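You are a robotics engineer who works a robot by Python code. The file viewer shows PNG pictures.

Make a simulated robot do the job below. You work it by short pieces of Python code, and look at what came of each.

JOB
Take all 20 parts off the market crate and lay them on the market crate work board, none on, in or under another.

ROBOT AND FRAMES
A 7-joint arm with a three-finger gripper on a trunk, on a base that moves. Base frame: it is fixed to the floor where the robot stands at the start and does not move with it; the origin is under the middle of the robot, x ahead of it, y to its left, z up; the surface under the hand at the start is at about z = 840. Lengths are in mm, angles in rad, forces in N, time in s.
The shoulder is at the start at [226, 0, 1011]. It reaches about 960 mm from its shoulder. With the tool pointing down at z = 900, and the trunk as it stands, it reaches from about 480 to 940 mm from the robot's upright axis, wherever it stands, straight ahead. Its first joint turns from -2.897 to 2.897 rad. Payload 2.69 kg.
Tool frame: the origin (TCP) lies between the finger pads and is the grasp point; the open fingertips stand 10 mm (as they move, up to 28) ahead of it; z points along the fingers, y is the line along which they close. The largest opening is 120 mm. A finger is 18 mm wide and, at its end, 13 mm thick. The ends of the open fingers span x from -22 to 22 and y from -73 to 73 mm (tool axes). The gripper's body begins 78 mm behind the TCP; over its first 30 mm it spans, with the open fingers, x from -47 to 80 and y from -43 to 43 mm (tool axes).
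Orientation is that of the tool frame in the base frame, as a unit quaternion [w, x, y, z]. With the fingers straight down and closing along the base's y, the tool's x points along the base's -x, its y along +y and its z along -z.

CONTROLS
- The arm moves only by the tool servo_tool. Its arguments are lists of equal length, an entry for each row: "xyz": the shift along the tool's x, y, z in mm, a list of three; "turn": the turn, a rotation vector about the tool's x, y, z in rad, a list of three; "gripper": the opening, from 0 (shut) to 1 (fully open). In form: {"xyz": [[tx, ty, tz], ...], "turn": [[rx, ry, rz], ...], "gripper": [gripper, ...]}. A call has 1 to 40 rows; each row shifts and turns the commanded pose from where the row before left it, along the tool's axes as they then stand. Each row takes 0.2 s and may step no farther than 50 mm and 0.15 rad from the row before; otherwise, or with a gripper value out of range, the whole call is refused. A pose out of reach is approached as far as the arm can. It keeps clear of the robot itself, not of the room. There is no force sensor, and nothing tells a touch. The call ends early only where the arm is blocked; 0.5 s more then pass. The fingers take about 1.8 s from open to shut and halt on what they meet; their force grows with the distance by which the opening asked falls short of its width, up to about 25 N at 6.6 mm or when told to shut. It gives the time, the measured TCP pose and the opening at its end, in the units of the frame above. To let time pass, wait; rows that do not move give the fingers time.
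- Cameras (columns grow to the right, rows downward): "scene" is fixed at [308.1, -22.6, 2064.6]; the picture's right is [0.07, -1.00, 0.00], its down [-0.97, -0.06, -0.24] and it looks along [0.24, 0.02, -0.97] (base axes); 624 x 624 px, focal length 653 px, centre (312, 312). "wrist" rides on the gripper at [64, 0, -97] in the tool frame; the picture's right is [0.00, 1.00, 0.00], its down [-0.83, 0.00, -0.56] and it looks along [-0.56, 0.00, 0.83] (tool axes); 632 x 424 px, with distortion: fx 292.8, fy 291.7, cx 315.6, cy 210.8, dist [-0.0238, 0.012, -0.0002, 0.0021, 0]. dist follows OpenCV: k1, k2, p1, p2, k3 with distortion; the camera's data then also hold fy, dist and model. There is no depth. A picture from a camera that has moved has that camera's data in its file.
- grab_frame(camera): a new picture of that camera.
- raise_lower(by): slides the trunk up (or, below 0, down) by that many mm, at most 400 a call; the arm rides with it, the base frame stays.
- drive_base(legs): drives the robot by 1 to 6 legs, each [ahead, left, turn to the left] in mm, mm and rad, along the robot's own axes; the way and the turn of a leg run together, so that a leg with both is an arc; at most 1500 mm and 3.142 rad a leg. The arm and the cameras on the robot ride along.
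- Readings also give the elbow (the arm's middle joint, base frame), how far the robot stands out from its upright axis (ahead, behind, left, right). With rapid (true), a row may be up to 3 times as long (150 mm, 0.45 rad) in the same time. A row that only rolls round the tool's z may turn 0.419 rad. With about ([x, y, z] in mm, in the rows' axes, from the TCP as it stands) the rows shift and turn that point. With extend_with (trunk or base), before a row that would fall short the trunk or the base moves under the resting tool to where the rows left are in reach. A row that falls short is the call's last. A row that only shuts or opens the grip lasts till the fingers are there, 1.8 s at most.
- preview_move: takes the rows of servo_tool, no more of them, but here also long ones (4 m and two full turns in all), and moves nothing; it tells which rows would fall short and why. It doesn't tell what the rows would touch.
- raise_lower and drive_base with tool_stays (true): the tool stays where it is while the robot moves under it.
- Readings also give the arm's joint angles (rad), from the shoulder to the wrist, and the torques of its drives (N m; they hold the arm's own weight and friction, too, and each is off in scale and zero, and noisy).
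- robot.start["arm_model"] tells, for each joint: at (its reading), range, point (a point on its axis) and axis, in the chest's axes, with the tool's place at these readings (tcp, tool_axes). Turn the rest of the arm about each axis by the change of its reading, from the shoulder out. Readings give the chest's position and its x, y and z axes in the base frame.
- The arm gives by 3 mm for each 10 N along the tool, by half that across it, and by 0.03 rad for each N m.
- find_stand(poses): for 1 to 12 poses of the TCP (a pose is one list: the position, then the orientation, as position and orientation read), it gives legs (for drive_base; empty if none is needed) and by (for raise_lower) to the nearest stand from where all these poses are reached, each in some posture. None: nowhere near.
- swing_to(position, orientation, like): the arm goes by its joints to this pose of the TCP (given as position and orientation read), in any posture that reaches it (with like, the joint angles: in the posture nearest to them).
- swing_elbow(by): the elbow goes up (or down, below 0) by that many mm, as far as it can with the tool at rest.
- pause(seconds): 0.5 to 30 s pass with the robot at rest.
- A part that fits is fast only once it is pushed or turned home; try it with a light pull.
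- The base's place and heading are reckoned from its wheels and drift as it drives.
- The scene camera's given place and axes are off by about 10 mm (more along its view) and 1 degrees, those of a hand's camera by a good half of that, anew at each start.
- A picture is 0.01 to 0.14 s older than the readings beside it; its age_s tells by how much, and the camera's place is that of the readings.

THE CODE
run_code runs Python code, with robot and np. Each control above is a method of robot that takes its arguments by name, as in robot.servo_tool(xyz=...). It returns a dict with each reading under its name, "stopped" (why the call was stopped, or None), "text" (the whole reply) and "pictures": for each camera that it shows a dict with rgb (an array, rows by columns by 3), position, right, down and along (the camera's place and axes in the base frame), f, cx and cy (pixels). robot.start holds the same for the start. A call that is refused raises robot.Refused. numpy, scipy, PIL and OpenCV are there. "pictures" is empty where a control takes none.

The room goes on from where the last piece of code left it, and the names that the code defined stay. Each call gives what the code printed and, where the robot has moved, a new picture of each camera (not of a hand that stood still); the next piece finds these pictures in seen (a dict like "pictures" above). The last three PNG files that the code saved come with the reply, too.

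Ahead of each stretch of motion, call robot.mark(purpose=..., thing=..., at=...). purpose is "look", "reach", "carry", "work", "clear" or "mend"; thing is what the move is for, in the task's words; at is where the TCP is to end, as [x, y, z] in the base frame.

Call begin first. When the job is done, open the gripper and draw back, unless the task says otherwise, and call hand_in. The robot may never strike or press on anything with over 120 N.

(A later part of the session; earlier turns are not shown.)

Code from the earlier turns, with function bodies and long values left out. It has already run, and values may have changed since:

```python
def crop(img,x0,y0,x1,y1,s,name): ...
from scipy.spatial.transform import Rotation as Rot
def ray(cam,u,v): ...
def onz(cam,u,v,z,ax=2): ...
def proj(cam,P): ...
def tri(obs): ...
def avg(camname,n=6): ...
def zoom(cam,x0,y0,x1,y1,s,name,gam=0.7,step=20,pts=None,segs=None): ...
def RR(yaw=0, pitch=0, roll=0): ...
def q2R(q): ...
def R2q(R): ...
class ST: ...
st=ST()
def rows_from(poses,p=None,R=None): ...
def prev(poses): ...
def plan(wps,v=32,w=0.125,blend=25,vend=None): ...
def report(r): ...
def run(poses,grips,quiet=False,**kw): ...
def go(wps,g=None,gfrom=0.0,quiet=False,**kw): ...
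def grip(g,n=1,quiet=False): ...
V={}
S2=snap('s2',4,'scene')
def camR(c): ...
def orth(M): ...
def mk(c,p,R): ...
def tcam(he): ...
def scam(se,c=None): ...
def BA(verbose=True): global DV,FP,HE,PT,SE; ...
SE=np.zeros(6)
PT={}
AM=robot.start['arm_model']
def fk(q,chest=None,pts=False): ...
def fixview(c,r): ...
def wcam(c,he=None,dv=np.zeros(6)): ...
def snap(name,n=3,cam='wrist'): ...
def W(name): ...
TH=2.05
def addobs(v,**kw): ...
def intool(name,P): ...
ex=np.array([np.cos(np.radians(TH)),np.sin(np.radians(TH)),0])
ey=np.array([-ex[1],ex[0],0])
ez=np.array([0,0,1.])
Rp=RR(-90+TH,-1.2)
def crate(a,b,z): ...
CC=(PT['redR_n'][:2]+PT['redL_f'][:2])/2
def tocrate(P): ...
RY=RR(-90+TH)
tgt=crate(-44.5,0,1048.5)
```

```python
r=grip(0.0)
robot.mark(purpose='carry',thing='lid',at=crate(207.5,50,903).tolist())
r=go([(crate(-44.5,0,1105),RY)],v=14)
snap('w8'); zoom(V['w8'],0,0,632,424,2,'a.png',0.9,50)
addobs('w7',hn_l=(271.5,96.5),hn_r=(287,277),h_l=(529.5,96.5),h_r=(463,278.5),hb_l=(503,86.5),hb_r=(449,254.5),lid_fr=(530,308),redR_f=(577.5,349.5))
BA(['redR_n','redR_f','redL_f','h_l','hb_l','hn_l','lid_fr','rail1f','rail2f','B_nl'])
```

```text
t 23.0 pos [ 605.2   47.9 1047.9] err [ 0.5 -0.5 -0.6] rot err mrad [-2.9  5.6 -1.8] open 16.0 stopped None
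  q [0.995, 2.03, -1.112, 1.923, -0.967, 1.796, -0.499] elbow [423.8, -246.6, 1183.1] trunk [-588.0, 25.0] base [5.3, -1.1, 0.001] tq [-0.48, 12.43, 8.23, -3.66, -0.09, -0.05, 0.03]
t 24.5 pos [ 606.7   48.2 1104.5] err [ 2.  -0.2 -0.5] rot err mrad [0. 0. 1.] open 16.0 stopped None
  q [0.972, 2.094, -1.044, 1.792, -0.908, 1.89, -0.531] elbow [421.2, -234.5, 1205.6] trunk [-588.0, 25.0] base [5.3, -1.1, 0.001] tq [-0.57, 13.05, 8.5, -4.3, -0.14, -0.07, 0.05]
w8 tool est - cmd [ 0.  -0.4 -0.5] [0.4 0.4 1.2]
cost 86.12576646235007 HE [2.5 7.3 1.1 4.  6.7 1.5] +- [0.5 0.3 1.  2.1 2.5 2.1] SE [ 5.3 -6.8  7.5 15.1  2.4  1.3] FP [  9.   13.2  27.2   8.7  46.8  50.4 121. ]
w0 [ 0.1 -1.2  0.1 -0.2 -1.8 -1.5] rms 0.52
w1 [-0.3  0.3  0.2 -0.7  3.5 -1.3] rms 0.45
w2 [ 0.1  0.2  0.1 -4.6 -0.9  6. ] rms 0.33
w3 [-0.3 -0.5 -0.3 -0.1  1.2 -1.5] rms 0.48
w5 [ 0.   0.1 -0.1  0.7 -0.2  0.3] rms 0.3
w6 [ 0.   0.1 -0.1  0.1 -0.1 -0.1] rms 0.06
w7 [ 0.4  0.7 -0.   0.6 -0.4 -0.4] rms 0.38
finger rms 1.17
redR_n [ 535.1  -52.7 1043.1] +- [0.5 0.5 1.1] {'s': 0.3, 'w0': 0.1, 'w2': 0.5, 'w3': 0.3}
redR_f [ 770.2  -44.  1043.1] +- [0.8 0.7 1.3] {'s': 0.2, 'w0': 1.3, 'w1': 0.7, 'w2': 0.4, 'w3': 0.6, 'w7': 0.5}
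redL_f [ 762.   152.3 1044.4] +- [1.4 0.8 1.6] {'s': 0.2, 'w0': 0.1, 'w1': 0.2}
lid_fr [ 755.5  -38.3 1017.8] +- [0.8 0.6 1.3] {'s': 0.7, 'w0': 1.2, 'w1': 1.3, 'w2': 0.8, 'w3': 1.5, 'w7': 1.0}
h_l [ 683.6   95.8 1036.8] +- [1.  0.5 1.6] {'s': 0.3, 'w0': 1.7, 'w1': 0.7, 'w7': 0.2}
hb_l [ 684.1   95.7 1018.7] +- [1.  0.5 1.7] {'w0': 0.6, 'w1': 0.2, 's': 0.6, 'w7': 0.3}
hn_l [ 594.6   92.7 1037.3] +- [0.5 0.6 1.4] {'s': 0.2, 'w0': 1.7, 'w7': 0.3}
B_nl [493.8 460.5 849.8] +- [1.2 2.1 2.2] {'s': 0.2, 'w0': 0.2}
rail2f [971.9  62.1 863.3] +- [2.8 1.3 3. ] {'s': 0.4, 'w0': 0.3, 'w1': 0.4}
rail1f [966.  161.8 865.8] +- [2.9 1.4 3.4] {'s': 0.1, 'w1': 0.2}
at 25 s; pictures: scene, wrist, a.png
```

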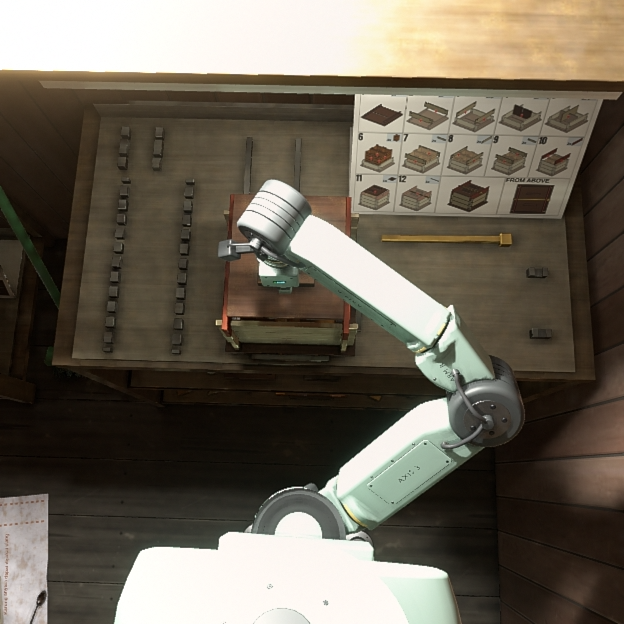

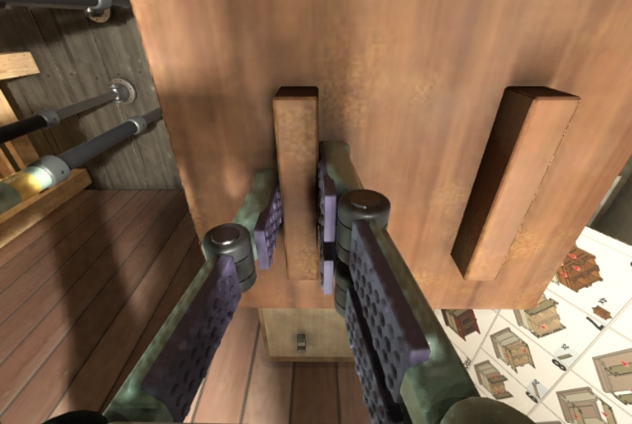

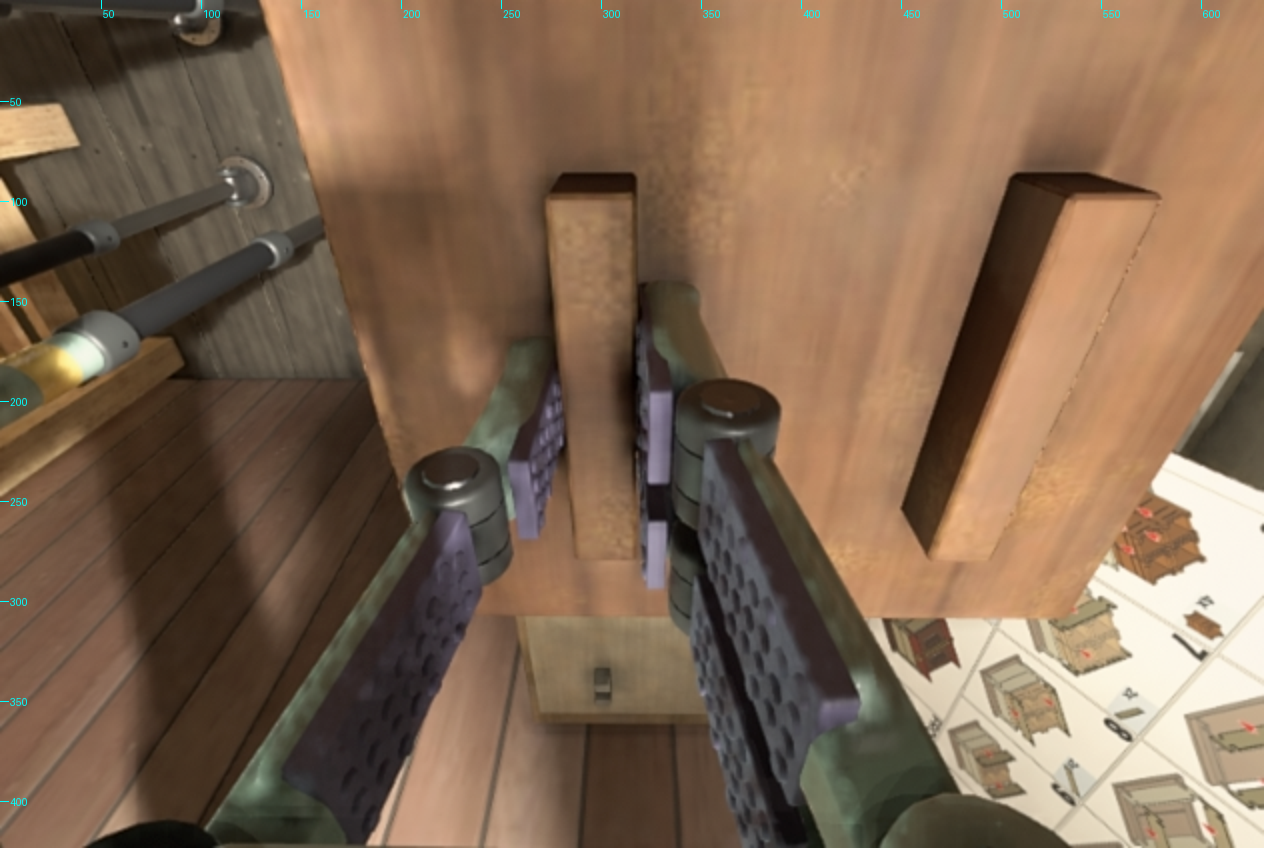

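```python
SC=scam(SE)
for uv in [(245.8,200.3),(295.7,201.3),(249.3,137.3),(297.8,137.8)]: print(tocrate(onz(SC,*uv,864)))
c=W('w1')
for u in (200,316,430):
    print(u,[onz(c,u,420,x,0) for x in (700,750,800,1040)])
print([onz(SC,300,90,z) for z in (1350,1400,1450)])
tg=crate(207.5,50,903)
print(prev([(crate(205,8,1088),RY),(crate(209,50,990),RY),(tg,RY)]))
zoom(S2,215,120,330,215,10,'a.png',0.7,10)
```

```text
[183.2  99.7 864. ]
[183.6   0.2 864. ]
[321.6 100.4 864. ]
[322.8   1.2 864. ]
200 [array([ 700. ,  -38.5, 1279.9]), array([ 750. ,  -68.5, 1299.1]), array([ 800. ,  -98.5, 1318.4]), array([1040. , -242.5, 1410.7])]
316 [array([ 700. ,   32.6, 1274. ]), array([ 750. ,   22. , 1291.7]), array([ 800. ,   11.4, 1309.3]), array([1040. ,  -39.5, 1394. ])]
430 [array([ 700. ,   92.6, 1269.4]), array([ 750. ,   98.4, 1285.7]), array([ 800. ,  104.2, 1302.1]), array([1040. ,  132. , 1380.7])]
[array([ 772.4,   27.8, 1350. ]), array([ 740.6,   23.8, 1400. ]), array([ 708.8,   19.9, 1450. ])]
every row is in reach
at 25 s; pictures: scene, wrist, a.png
```

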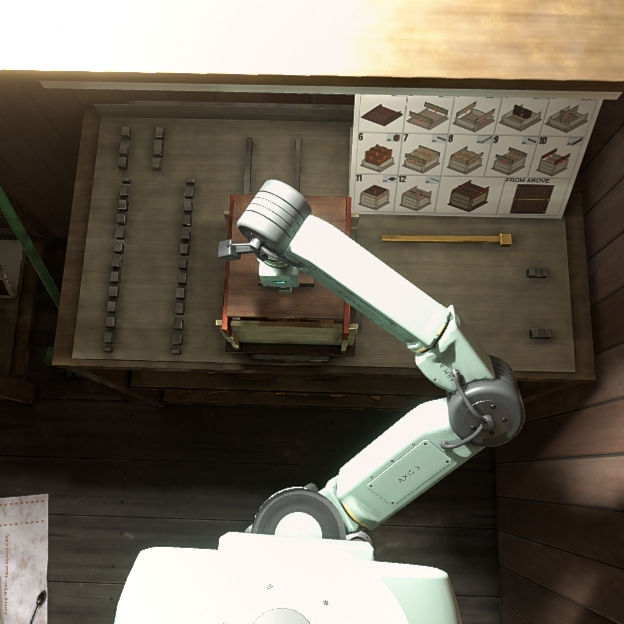

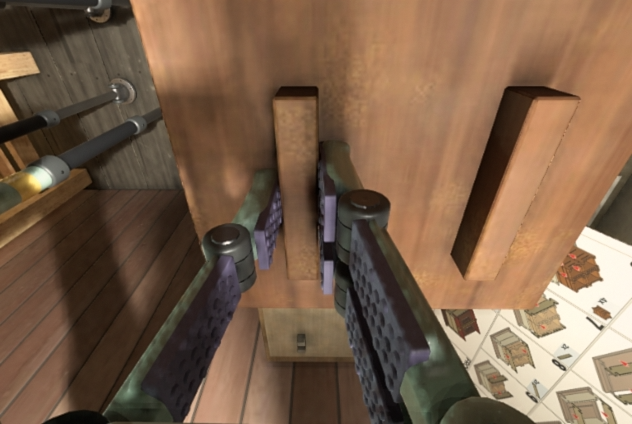

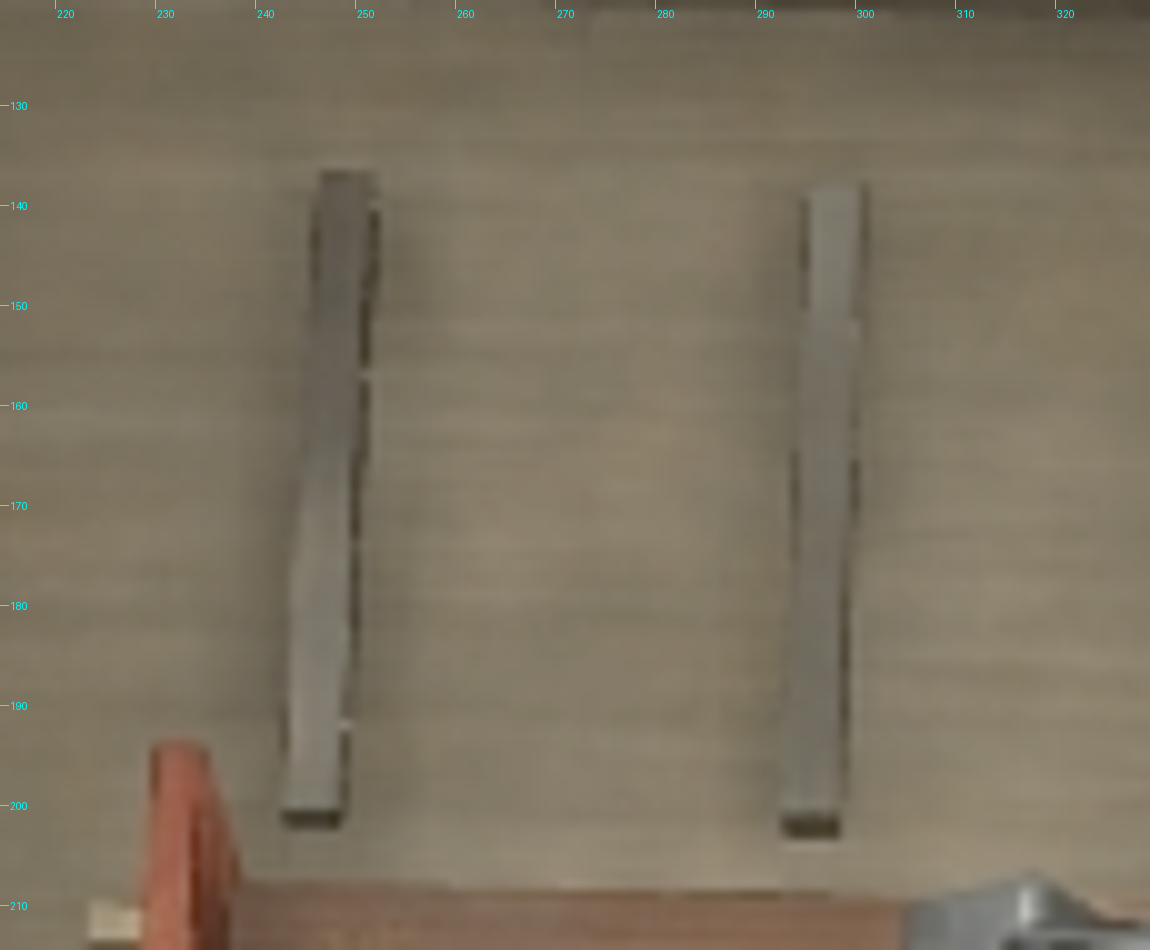

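```python
r=go([(crate(207,8,1088),RY,24),(crate(209,50,985),RY,30,26),(crate(208,50,912),RY,0,18)],v=30)
snap('w9'); zoom(V['w9'],0,0,632,424,2,'a.png',0.9,50)
```

```text
t 28.6 pos [853.7 106.5 910.2] err [-1.6 -0.9 -1.8] rot err mrad [-0.1  2.8  1. ] open 16.0 stopped None
  q [0.391, 1.808, -1.557, 1.091, -1.365, 1.693, -0.894] elbow [563.4, -97.1, 1097.2] trunk [-588.0, 25.0] base [5.3, -1.1, 0.001] tq [-0.69, 24.41, 10.03, -1.14, -0.04, -0.03, 0.0]
w9 tool est - cmd [-1.9 -1.5 -1. ] [-1.1  2.1  2.3]
at 29 s; pictures: scene, wrist, a.png
```

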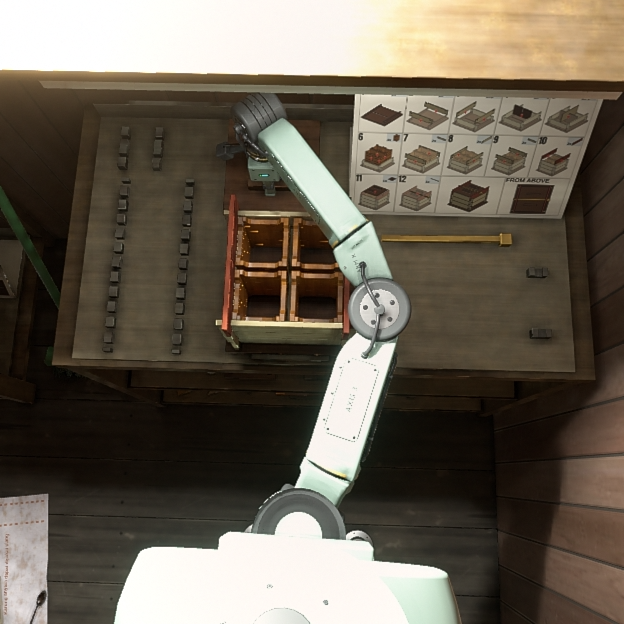

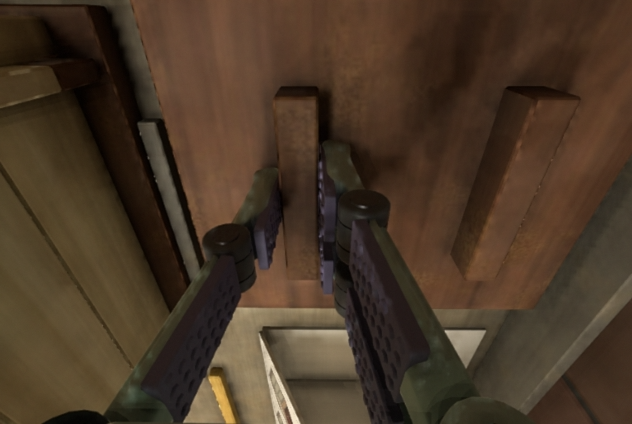

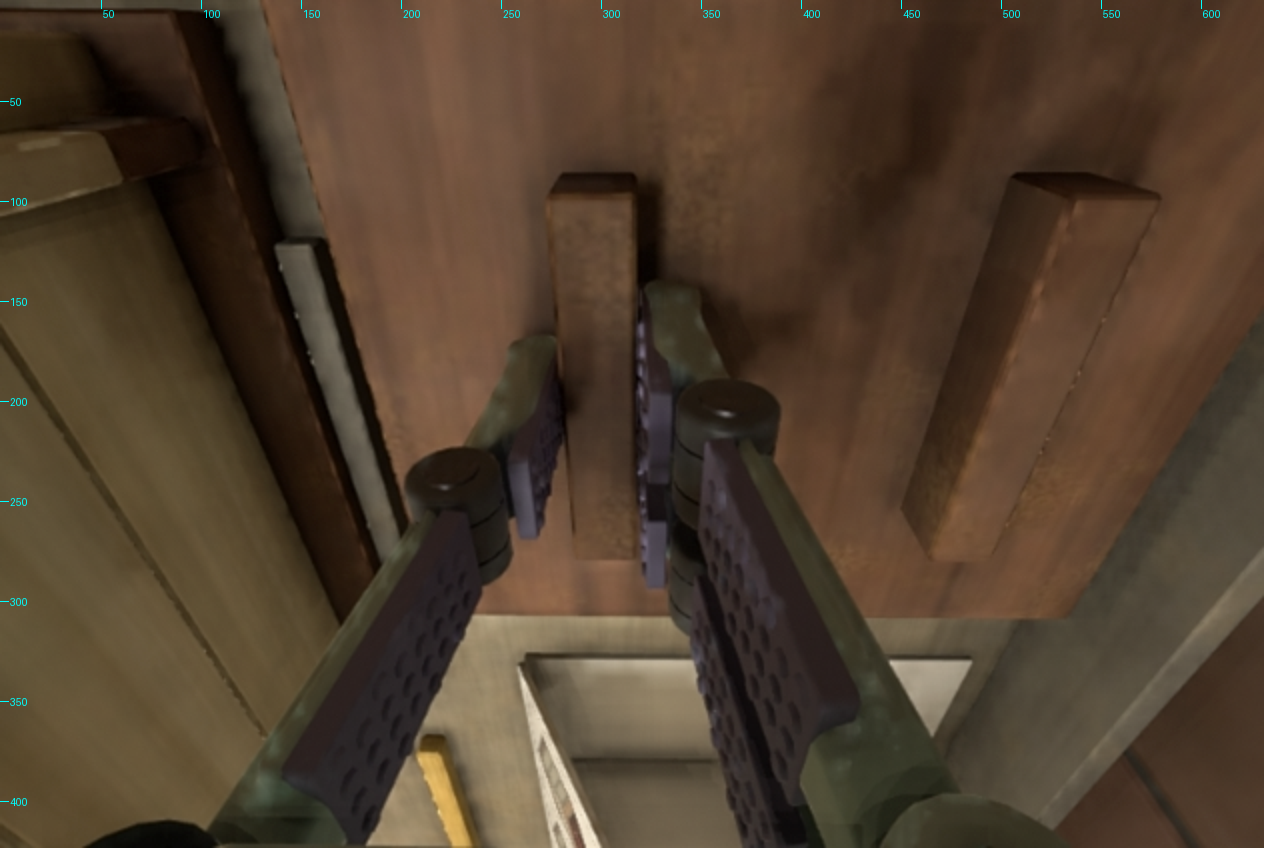

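```python
S=snap('s9',3,'scene'); zoom(S,200,180,430,380,5,'a.png',0.7,10)
for p,a in fk(st.last['joint angles'],pts=True): print(p,np.round(a,2).tolist())
r=robot.swing_elbow(by=70); st.last=r; report(r)
for p,a in fk(st.last['joint angles'],pts=True): print(p,np.round(a,2).tolist())
S=snap('s10',3,'scene'); zoom(S,200,180,430,380,5,'b.png',0.7,10)
```

```text
[ 224.8   -0.6 1110.7] [0.0, 0.0, -1.0]
[ 224.8   -0.6 1010.7] [-0.38, -0.92, 0.0]
[ 321.8  -40.6 1036.1] [0.9, -0.37, 0.23]
[ 561.7 -101.4 1095.8] [-0.22, 0.08, 0.97]
[ 670.1  -53.1 1116.8] [0.75, 0.65, 0.12]
[ 853.7  106.  1146.3] [-0.65, 0.76, 0.0]
[ 853.6  106.  1076.3] [-0.0, -0.0, -1.0]
t 29.8 pos [853.9 106.4 909.9] err [-1.4 -1.  -2.1] rot err mrad [-1.4  1.4  1. ] open 16.0 stopped None
  q [0.333, 2.056, -2.0, 1.089, -0.942, 1.463, -0.995] elbow [544.2, -78.4, 1165.0] trunk [-588.0, 25.0] base [5.3, -1.1, 0.001] tq [-0.3, 23.52, 8.13, -5.02, -0.18, -0.07, 0.03]
[ 224.9   -0.7 1110.7] [0.0, 0.0, -1.0]
[ 224.9   -0.7 1010.7] [-0.33, -0.95, 0.0]
[ 315.2  -32.  1061.1] [0.84, -0.29, 0.47]
[ 542.8  -76.8 1165.6] [-0.26, 0.53, 0.8]
[ 654.8  -33.  1173.5] [0.81, 0.57, -0.11]
[ 853.9  106.9 1146.6] [-0.57, 0.82, 0.0]
[ 853.7  106.8 1076.6] [-0.0, -0.0, -1.0]
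at 30 s; pictures: scene, wrist, a.png, b.png
```

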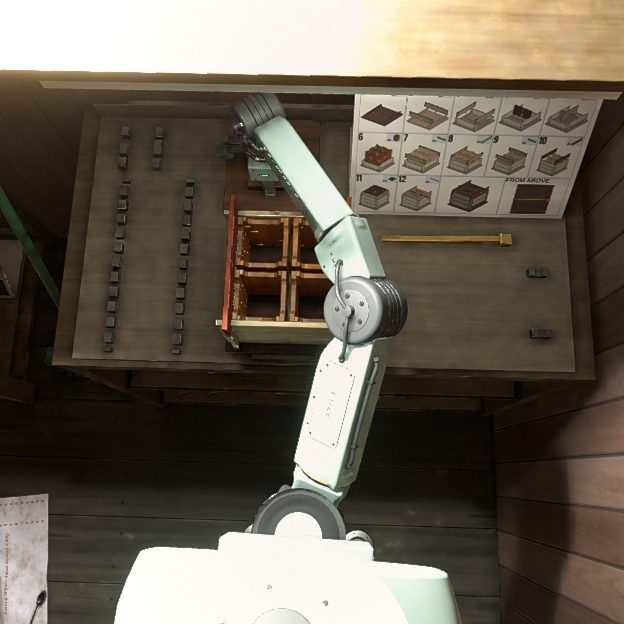

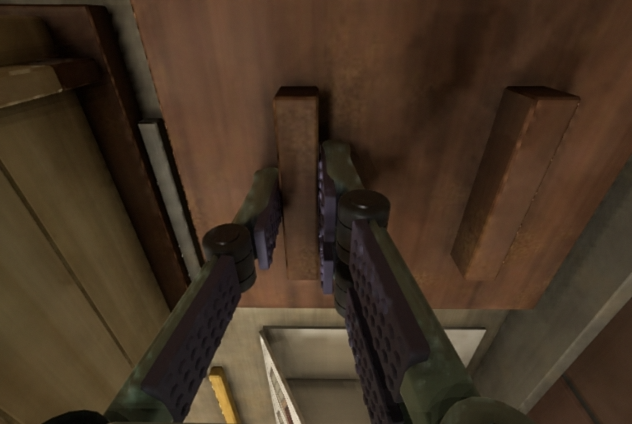

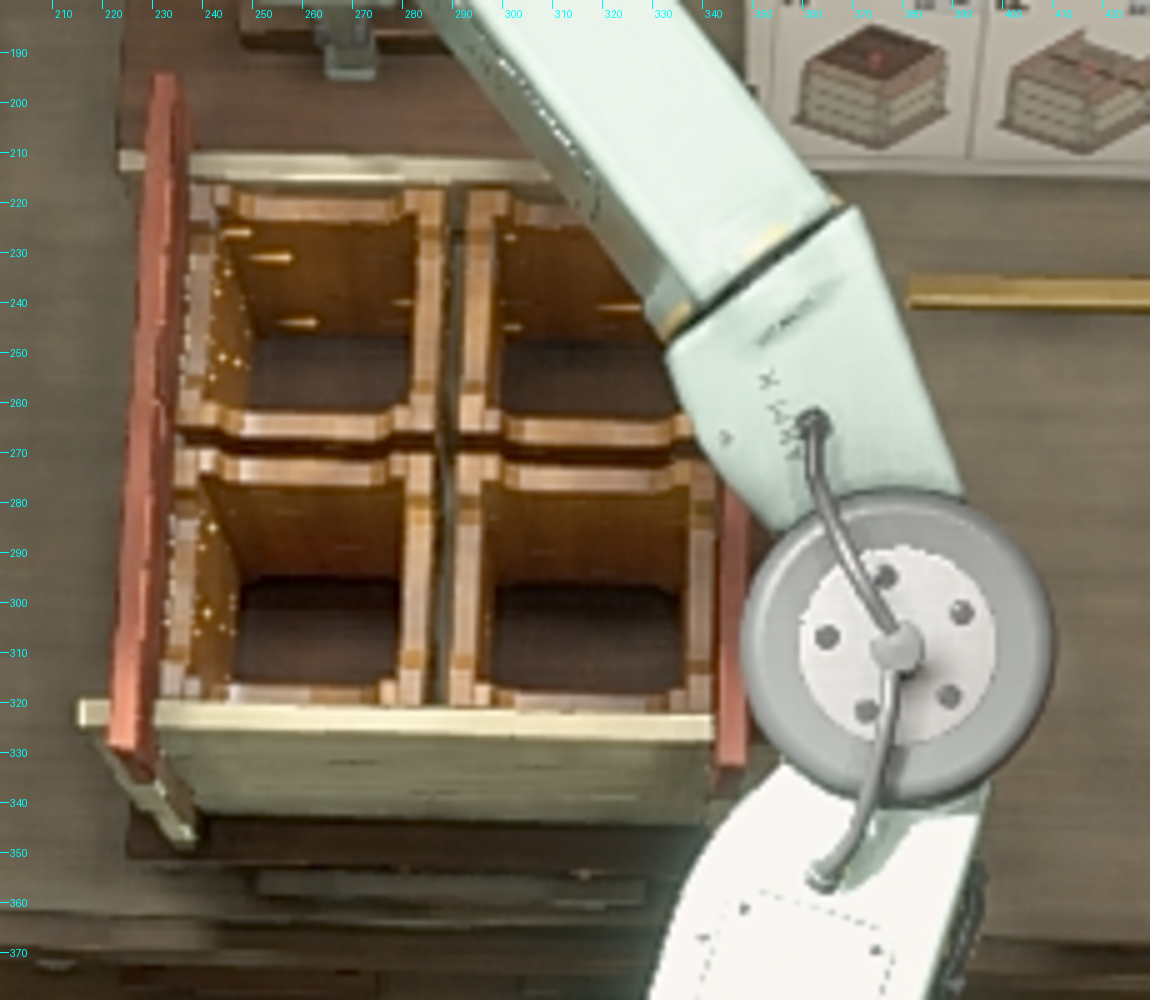

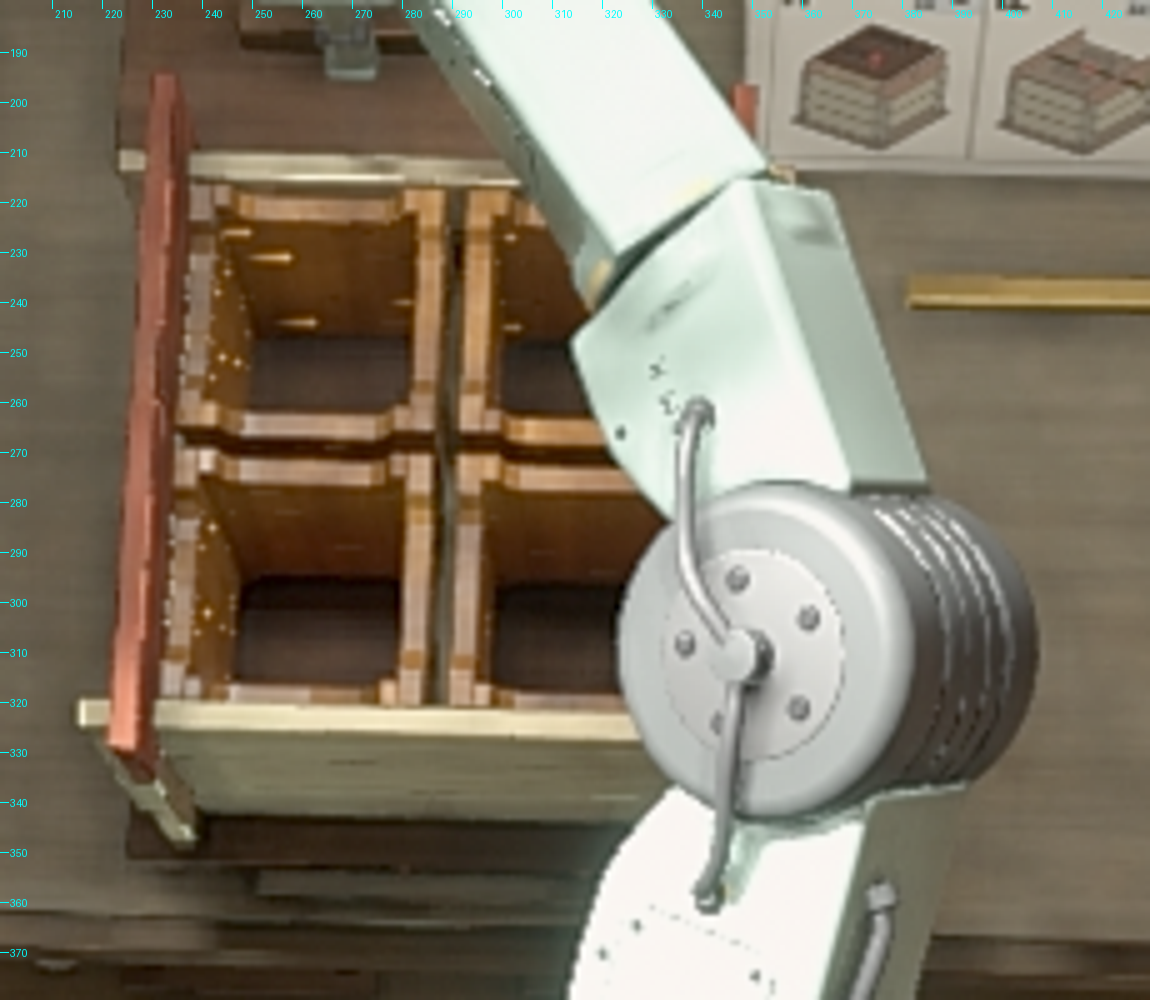

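```python
r=go([(crate(208.5,50,899),RY)],v=8)
snap('w10'); zoom(V['w10'],0,0,632,424,2,'a.png',0.9,50)
```

```text
t 30.8 pos [856.9 107.2 901.5] err [ 1.1 -0.3  2.5] rot err mrad [-1.4 -1.4  1. ] open 16.0 stopped None
  q [0.351, 2.002, -1.927, 1.093, -1.026, 1.48, -0.969] elbow [549.2, -85.0, 1152.2] trunk [-588.0, 25.0] base [5.3, -1.1, 0.001] tq [-0.29, 20.25, 6.95, -3.25, -0.21, -0.26, 0.12]
w10 tool est - cmd [ 0.2 -1.1  2.1] [-0.8 -2.1  1.9]
at 31 s; pictures: scene, wrist, a.png
```

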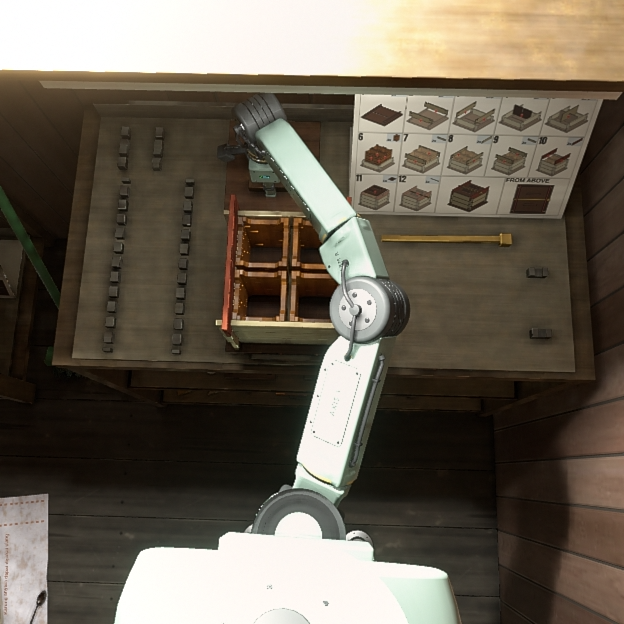

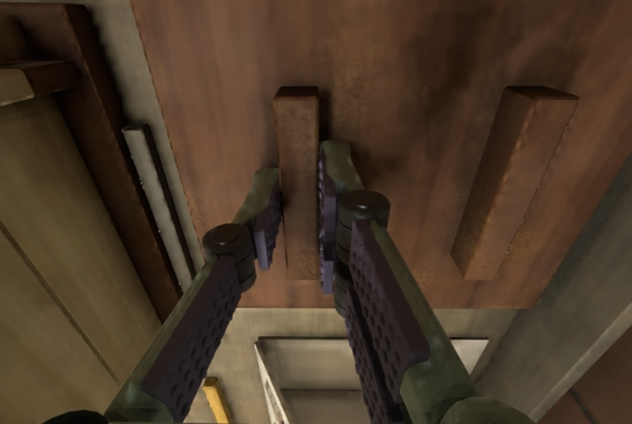

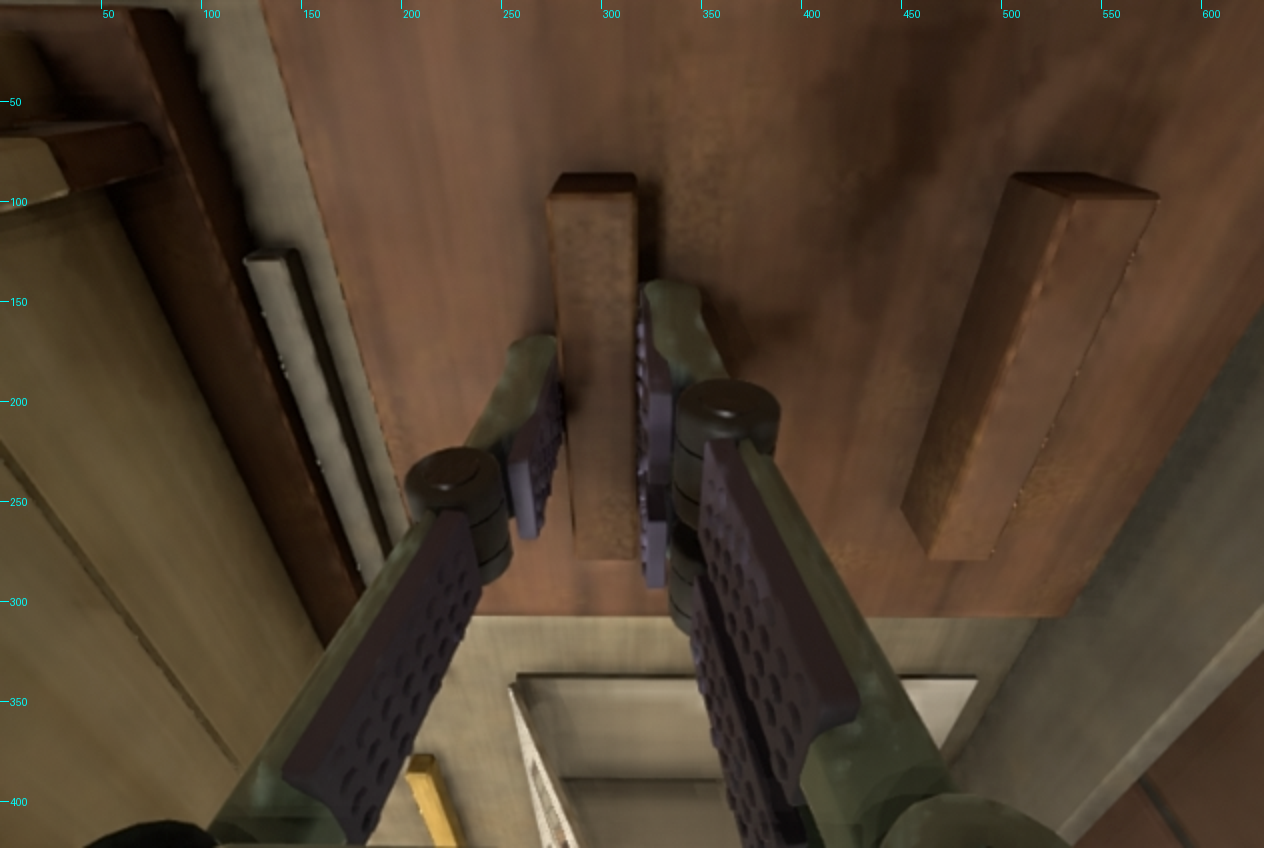

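```python
RG=np.array(AM['range']); mid=RG.mean(1); half=(RG[:,1]-RG[:,0])/2
def jac(q,ch=None):
    P,Q=fk(q,ch); J=np.zeros((6,7))
    for i,(p,a) in enumerate(fk(q,ch,pts=True)): J[:3,i]=np.cross(a,P-p)/1000; J[3:,i]=a
    return J
def nullv(q):
    n=np.linalg.svd(jac(q))[2][-1]; return n*np.sign(n[2])
Qs=[];
for p,R,r in st.log[:-1]:
    q=np.array(r['joint angles'])
    if not Qs or np.abs(q-Qs[-1]).max()>0.01: Qs.append(q)
q0=np.array(robot.start['joint angles'])
for q in Qs:
    n=nullv(q); x=(q-mid)/half
    print(np.round(q,2).tolist(),np.round(n,2).tolist(),[round(float(n@g),2) for g in (q-mid,x/half,x**3/half,x**5/half,q-q0)])
```

```text
[1.06, 2.1, -0.76, 2.05, -1.41, 1.84, -1.78] [-0.53, -0.43, 0.12, -0.0, -0.36, 0.62, 0.1] [0.12, -0.01, 0.01, -0.01, 0.02]
[1.13, 2.11, -1.09, 1.58, -0.97, 1.98, -0.86] [-0.3, -0.49, 0.4, 0.0, -0.42, 0.46, 0.34] [-0.55, -0.15, -0.07, -0.04, 0.21]
[1.16, 2.03, -1.14, 1.7, -1.03, 1.89, -0.87] [-0.26, -0.52, 0.39, 0.0, -0.41, 0.49, 0.31] [-0.47, -0.14, -0.06, -0.03, 0.18]
[1.17, 1.98, -1.18, 1.77, -1.07, 1.84, -0.86] [-0.24, -0.54, 0.38, 0.0, -0.4, 0.51, 0.29] [-0.41, -0.13, -0.05, -0.02, 0.17]
[1.27, 1.93, -1.18, 1.69, -1.14, 1.89, -1.05] [-0.23, -0.52, 0.42, 0.0, -0.42, 0.51, 0.25] [-0.34, -0.11, -0.0, 0.04, 0.14]
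[1.36, 1.94, -1.3, 1.32, -1.26, 1.91, -1.55] [-0.13, -0.44, 0.54, -0.0, -0.54, 0.43, 0.15] [-0.22, -0.09, -0.01, 0.03, 0.04]
[1.05, 1.76, -1.52, 0.93, -1.47, 1.72, -1.72] [-0.02, -0.32, 0.63, -0.0, -0.63, 0.32, 0.03] [0.05, -0.05, -0.01, 0.02, 0.06]
[1.07, 1.72, -1.53, 0.96, -1.48, 1.69, -1.7] [-0.01, -0.33, 0.63, -0.0, -0.63, 0.33, 0.03] [0.06, -0.05, -0.0, 0.02, 0.06]
[1.0, 2.03, -1.11, 1.92, -0.97, 1.8, -0.5] [-0.31, -0.55, 0.3, 0.0, -0.35, 0.51, 0.36] [-0.4, -0.15, -0.09, -0.08, 0.35]
[0.97, 2.09, -1.04, 1.79, -0.91, 1.89, -0.53] [-0.35, -0.52, 0.31, 0.0, -0.36, 0.48, 0.39] [-0.47, -0.15, -0.09, -0.08, 0.39]
[0.39, 1.81, -1.56, 1.09, -1.36, 1.69, -0.89] [-0.01, -0.37, 0.61, -0.0, -0.6, 0.36, 0.08] [-0.07, -0.07, -0.03, -0.0, 0.02]
at 31 s; pictures: none, as the robot has not moved
```

```python
def ik(P,R,q,ch=None,model=0,it=150):
    q=np.array(q,float)
    for k in range(it):
        p,Q=fk(q,ch); e=np.r_[(np.array(P)-p)/1000,Rot.from_matrix(R@Q.T).as_rotvec()]
        J=jac(q,ch); dq=J.T@np.linalg.solve(J@J.T+1e-5*np.eye(6),e); m=np.abs(dq).max(); dq*=min(1,0.2/max(m,1e-9))
        n=np.linalg.svd(J)[2][-1]; x=(q-mid)/half
        g=(q-q0)*np.array([1,1,1,1,1,1,0.25]) if model==0 else x**3/half*1.5
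        q=np.clip(q+dq-0.3*n*(n@g),RG[:,0],RG[:,1])
    return q,np.linalg.norm(e[:3])*1000
def armpts(q,ch=None):
    L=fk(q,ch,pts=True); return L[1][0],L[2][0],L[3][0],L[3][1],L[4][0],L[5][0]
def lowest_over_crate(q,ch=None,m=10):
    s,u,e,ax,f,w=armpts(q,ch); best=[]
    for A,B,rad in ((u,e,42),(e,f,45),(f,w,36)):
        zs=[]
        for t in np.linspace(0,1,20):
            P=A+(B-A)*t; c=tocrate(P)
            if abs(c[0])<118+rad+m and abs(c[1])<118+rad+m: zs.append(P[2]-rad)
        best.append(min(zs) if zs else 9999)
    c=tocrate(e); best.append(e[2]-40*abs(ax[2])-46*np.sqrt(1-ax[2]**2) if abs(c[0])<180 and abs(c[1])<180 else 9999)
    return np.array(best)
qn=np.array(st.last['joint angles'])
for dz in (0,24):
  ch=np.array(st.last['chest position'])+[0,0,dz]
  for a in (215,185,125,65,5,-55,-115):
    for mdl in (0,1):
        q,e=ik(crate(a,282,905),RY,qn,ch,mdl,80); print(dz,a,mdl,round(e,1),np.round(q,2).tolist(),tocrate(armpts(q,ch)[2]),lowest_over_crate(q,ch))
```

```text
0 215 0 3.8 [-0.48, 1.75, -1.62, 0.03, -1.52, 1.75, -1.09] [-121.   148.  1074.3] [1023.1 1029.3 9999.  1026.4]
0 215 1 3.8 [-0.48, 1.75, -1.48, 0.03, -1.65, 1.75, -1.09] [-121.5  147.5 1078.2] [1026.1 1033.2 9999.  1029.9]
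0 185 0 0.0 [-0.16, 1.77, -1.57, 0.7, -1.44, 1.72, -0.74] [ -80.3   43.1 1082. ] [1021.7 1037.  1067.8 1033.7]
0 185 1 0.0 [-0.16, 1.74, -1.51, 0.7, -1.51, 1.75, -0.74] [ -79.2   43.5 1075.6] [1016.7 1030.6 1061.8 1027.8]
0 125 0 0.0 [0.01, 1.79, -1.55, 1.11, -1.38, 1.69, -0.49] [ -74.   -16.1 1091.1] [1028.3 1046.1 1075.3 1041.9]
0 125 1 0.0 [0.01, 1.76, -1.49, 1.11, -1.44, 1.72, -0.49] [ -71.9  -15.6 1081.1] [1020.7 1036.1 1067.2 1032.6]
0 65 0 0.0 [0.1, 1.82, -1.52, 1.39, -1.34, 1.66, -0.31] [ -75.9  -48.8 1100.1] [1035.  1055.1 1082.5 1050. ]
0 65 1 0.0 [0.1, 1.77, -1.47, 1.39, -1.4, 1.71, -0.3] [ -72.3  -48.1 1085. ] [1023.5 1040.  1070.8 1035.8]
0 5 0 0.0 [0.16, 1.84, -1.5, 1.61, -1.3, 1.63, -0.14] [ -79.8  -68.4 1109.9] [1042.1 1064.9 1090.1 1058.8]
0 5 1 0.0 [0.15, 1.77, -1.43, 1.61, -1.36, 1.7, -0.13] [ -74.1  -67.1 1087.8] [1025.5 1042.8 1073.5 1037.9]
0 -55 0 0.0 [0.19, 1.87, -1.48, 1.79, -1.26, 1.59, 0.01] [ -84.2  -78.1 1120.9] [1054.3 1075.9 1098.5 1068.6]
0 -55 1 0.0 [0.18, 1.78, -1.4, 1.79, -1.33, 1.69, 0.04] [ -75.5  -75.6 1090. ] [1027.  1045.  1075.7 1039.3]
0 -115 0 0.0 [0.19, 1.91, -1.45, 1.95, -1.22, 1.56, 0.16] [ -88.6  -78.7 1133.4] [1064.  1088.4 1106.3 1079.9]
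0 -115 1 0.0 [0.17, 1.78, -1.37, 1.95, -1.3, 1.68, 0.2] [ -75.7  -74.3 1091.7] [1028.1 1046.7 1077.6 1040.2]
24 215 0 0.0 [-0.37, 1.72, -1.6, 0.25, -1.5, 1.71, -0.99] [-101.4  114.6 1088.2] [1036.5 1043.2 1070.5 1041.6]
24 215 1 0.0 [-0.37, 1.71, -1.48, 0.25, -1.62, 1.72, -0.99] [-101.3  114.7 1087. ] [1035.2 1042.  1066.9 1040.2]
24 185 0 0.0 [-0.14, 1.74, -1.58, 0.74, -1.45, 1.69, -0.72] [ -76.8   36.5 1094.6] [1037.3 1049.6 1076.1 1047.5]
24 185 1 0.0 [-0.14, 1.71, -1.52, 0.74, -1.51, 1.71, -0.72] [ -75.8   36.8 1088. ] [1032.2 1043.  1070.2 1041.5]
24 125 0 0.0 [0.02, 1.76, -1.56, 1.14, -1.4, 1.66, -0.48] [ -71.3  -19.6 1103. ] [1043.4 1058.  1082.9 1055.1]
24 125 1 0.0 [0.02, 1.73, -1.51, 1.14, -1.45, 1.69, -0.48] [ -69.6  -19.3 1093.6] [1036.2 1048.6 1075.4 1046.5]
24 65 0 0.0 [0.11, 1.78, -1.54, 1.41, -1.37, 1.63, -0.3] [ -72.9  -51.2 1111.2] [1049.4 1066.2 1089.4 1062.4]
24 65 1 0.0 [0.11, 1.74, -1.49, 1.41, -1.42, 1.68, -0.29] [ -70.3  -50.8 1097.6] [1039.1 1052.6 1078.9 1049.8]
24 5 0 0.0 [0.16, 1.8, -1.52, 1.63, -1.34, 1.6, -0.13] [ -76.3  -69.9 1119.9] [1055.8 1074.9 1096.  1070.1]
24 5 1 0.0 [0.16, 1.74, -1.47, 1.63, -1.39, 1.66, -0.12] [ -72.1  -69.2 1100.5] [1041.2 1055.5 1081.5 1052.1]
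24 -55 0 0.0 [0.19, 1.83, -1.5, 1.81, -1.3, 1.58, 0.03] [ -79.7  -78.7 1129.4] [1062.7 1084.4 1103.2 1078.6]
24 -55 1 0.0 [0.18, 1.75, -1.44, 1.81, -1.37, 1.66, 0.05] [ -73.4  -77.3 1102.8] [1042.8 1057.8 1083.7 1053.7]
24 -115 0 0.0 [0.19, 1.86, -1.48, 1.97, -1.27, 1.54, 0.18] [ -82.7  -78.3 1140. ] [1074.5 1095.  1108.  1088.2]
24 -115 1 0.0 [0.18, 1.75, -1.41, 1.97, -1.34, 1.65, 0.21] [ -73.5  -75.6 1104.6] [1044.  1059.6 1085.5 1054.8]
at 31 s; pictures: none, as the robot has not moved
```

```python
robot.mark(purpose='clear',thing='lid',at=crate(208.5,50,923).tolist())
r=grip(0.24,quiet=True)
r=robot.raise_lower(by=24); st.last=r; st.p=st.p+[0,0,24]; report(r)
RX=RR(TH)
tgt=crate(0,-98.5,1049)
robot.mark(purpose='reach',thing='right red slat',at=tgt.tolist())
r=go([(crate(200,45,1010),RY,30),(crate(165,10,1112),RR(-75),50),(crate(0,-98.5,1112),RX,25),(crate(0,-98.5,1088),RX,0,18)],g=0.2,v=32)
snap('w11'); zoom(V['w11'],0,0,632,424,2,'a.png',0.9,50)
```

```text
t 32.4 pos [856.9 106.4 922.3] err [ 1.1 -1.1 -0.7] rot err mrad [-1.4 -1.4  1. ] open 28.7 stopped None
  q [0.353, 2.005, -1.934, 1.1, -1.021, 1.475, -0.969] elbow [546.4, -82.9, 1173.8] trunk [-612.0, 1.0] base [5.3, -1.1, 0.001] tq [-0.81, 23.41, 7.74, -3.92, 0.05, 0.02, 0.0]
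t 36.5 pos [ 653.2  -50.  1086.3] err [ 0.5 -1.6 -1.7] rot err mrad [-0.1  4.   0.2] open 23.5 stopped None
  q [1.07, 1.927, -1.093, 1.742, -1.103, 1.946, -2.33] elbow [413.2, -275.0, 1177.2] trunk [-612.0, 1.0] base [5.3, -1.1, 0.001] tq [-0.72, 15.24, 8.65, -2.93, -0.01, -0.02, 0.08]
w11 tool est - cmd [ 0.3 -0.8 -1.1] [0.6 2.9 2.7]
at 37 s; pictures: scene, wrist, a.png
```

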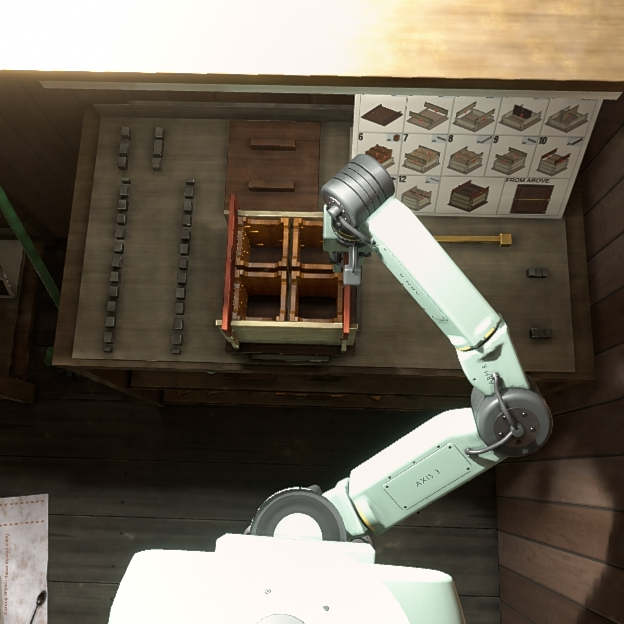

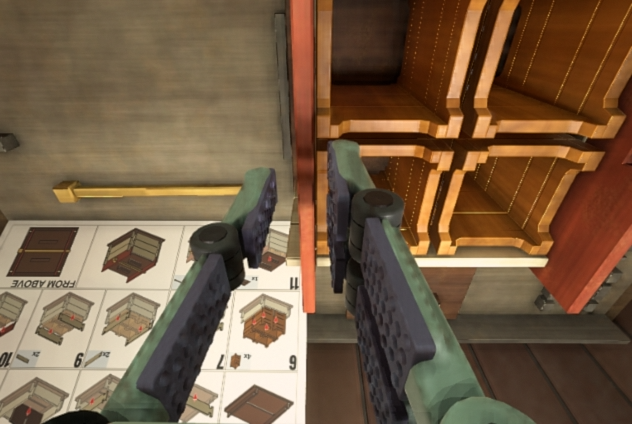

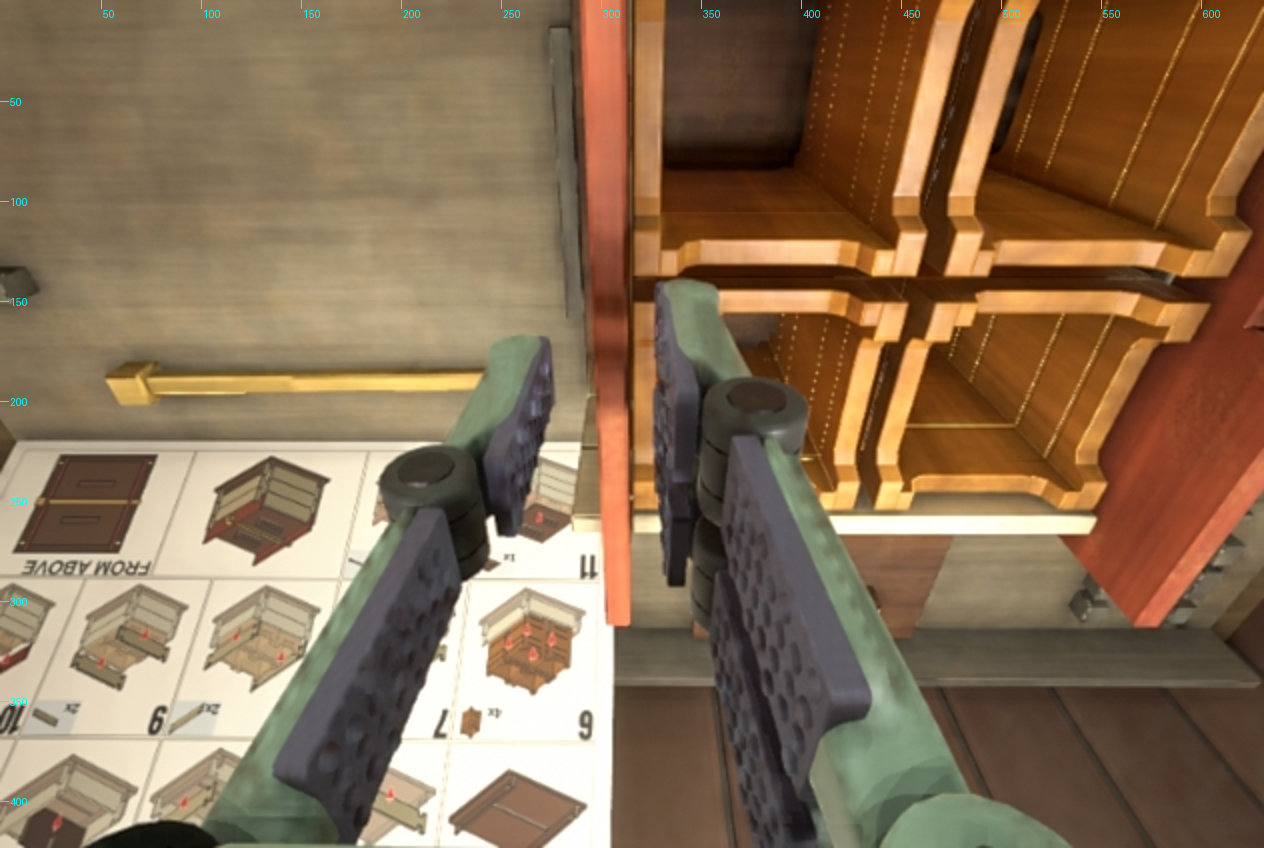

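```python
addobs('w11',redR_f=(308.5,312),redL_f=(572,312.5))
BA(['redR_n','redR_f','redL_f','B_nl'])
c=W('w11')
for uv in [(288.5,2),(313,2),(303,311),(314,311),(294,120),(313.5,120)]:
    P=onz(c,*uv,1043.3); print(uv,tocrate(P),intool('w11',P))
# bottom far corner of left red slat, on its inner face
def onplane(cam,u,v,n,d):
    o,r=ray(cam,u,v); n=np.array(n); return o+r*(d-o@n)/(r@n)
def on_b(cam,u,v,b): return tocrate(onplane(cam,u,v,ey,crate(0,b,0)@ey))
def on_a(cam,u,v,a): return tocrate(onplane(cam,u,v,ex,crate(a,0,0)@ex))
print(on_b(c,529,268,94),on_b(c,566,313,94))
print('s9 far top',[tocrate(onz(c,*uv,1009.5)) for uv in [(480,257.5),(480,266.5),(286,266)]])
S=snap('s11',4,'scene'); zoom(S,85,115,215,365,5,'b.png',0.7,10)
zoom(V['w11'],440,180,632,330,6,'a.png',0.8,10)
```

```text
cost 88.38634966687654 HE [2.5 7.3 0.9 4.2 6.2 1.7] +- [0.5 0.3 1.  1.9 2.4 2.1] SE [ 5.5 -6.2  8.  14.5  2.7  1.1] FP [  9.   13.2  26.9   8.5  46.7  50.4 121. ]
w0 [-0.  -1.1 -0.1 -0.2 -1.  -1.4] rms 0.52
w1 [-0.3  0.4  0.1 -0.8  4.1 -1.1] rms 0.46
w11 [ 0.3 -0.1  0.6  0.7 -1.2 -0.6] rms 0.26
w2 [ 0.   0.2 -0.  -4.4 -0.8  6.2] rms 0.33
w3 [-0.4 -0.4 -0.4 -0.   1.4 -1.2] rms 0.48
w5 [ 0.   0.1 -0.1  0.8 -0.2  0.2] rms 0.31
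w6 [ 0.   0.1 -0.1  0.1 -0.1 -0.1] rms 0.06
w7 [ 0.3  0.7 -0.1  0.8 -0.1 -0.3] rms 0.39
finger rms 1.18
redR_n [ 535.   -52.7 1043.3] +- [0.5 0.5 1.1] {'s': 0.3, 'w0': 0.1, 'w2': 0.4, 'w3': 0.3}
redR_f [ 770.   -44.  1043.1] +- [0.7 0.5 1.2] {'s': 0.3, 'w0': 1.3, 'w1': 0.7, 'w2': 0.5, 'w3': 0.5, 'w7': 0.5, 'w11': 0.5}
redL_f [ 762.4  152.3 1043.8] +- [1.1 0.7 1.3] {'s': 0.3, 'w0': 0.3, 'w1': 0.3, 'w11': 0.3}
B_nl [493.6 460.4 849.9] +- [1.2 2.  2.2] {'s': 0.2, 'w0': 0.2}
(288.5, 2) [ -72.2 -103.6 1043.3] [72.7 -4.  44.3]
(313, 2) [ -72.2  -94.  1043.3] [72.7  5.6 44.4]
(303, 311) [ 115.6 -102.2 1043.3] [-115.   -3.   44.]
(314, 311) [ 115.5  -94.  1043.3] [-115.     5.2   44.1]
(294, 120) [ -25.7 -103.1 1043.3] [26.3 -3.7 44.3]
(313.5, 120) [ -25.7  -93.8 1043.3] [26.3  5.6 44.3]
[116.1  94.  997.4] [ 117.2   94.  1043.7]
s9 far top [array([  92.7,   38. , 1009.5]), array([ 102.6,   41.1, 1009.5]), array([ 102.3, -116.9, 1009.5])]
at 37 s; pictures: b.png, a.png
```

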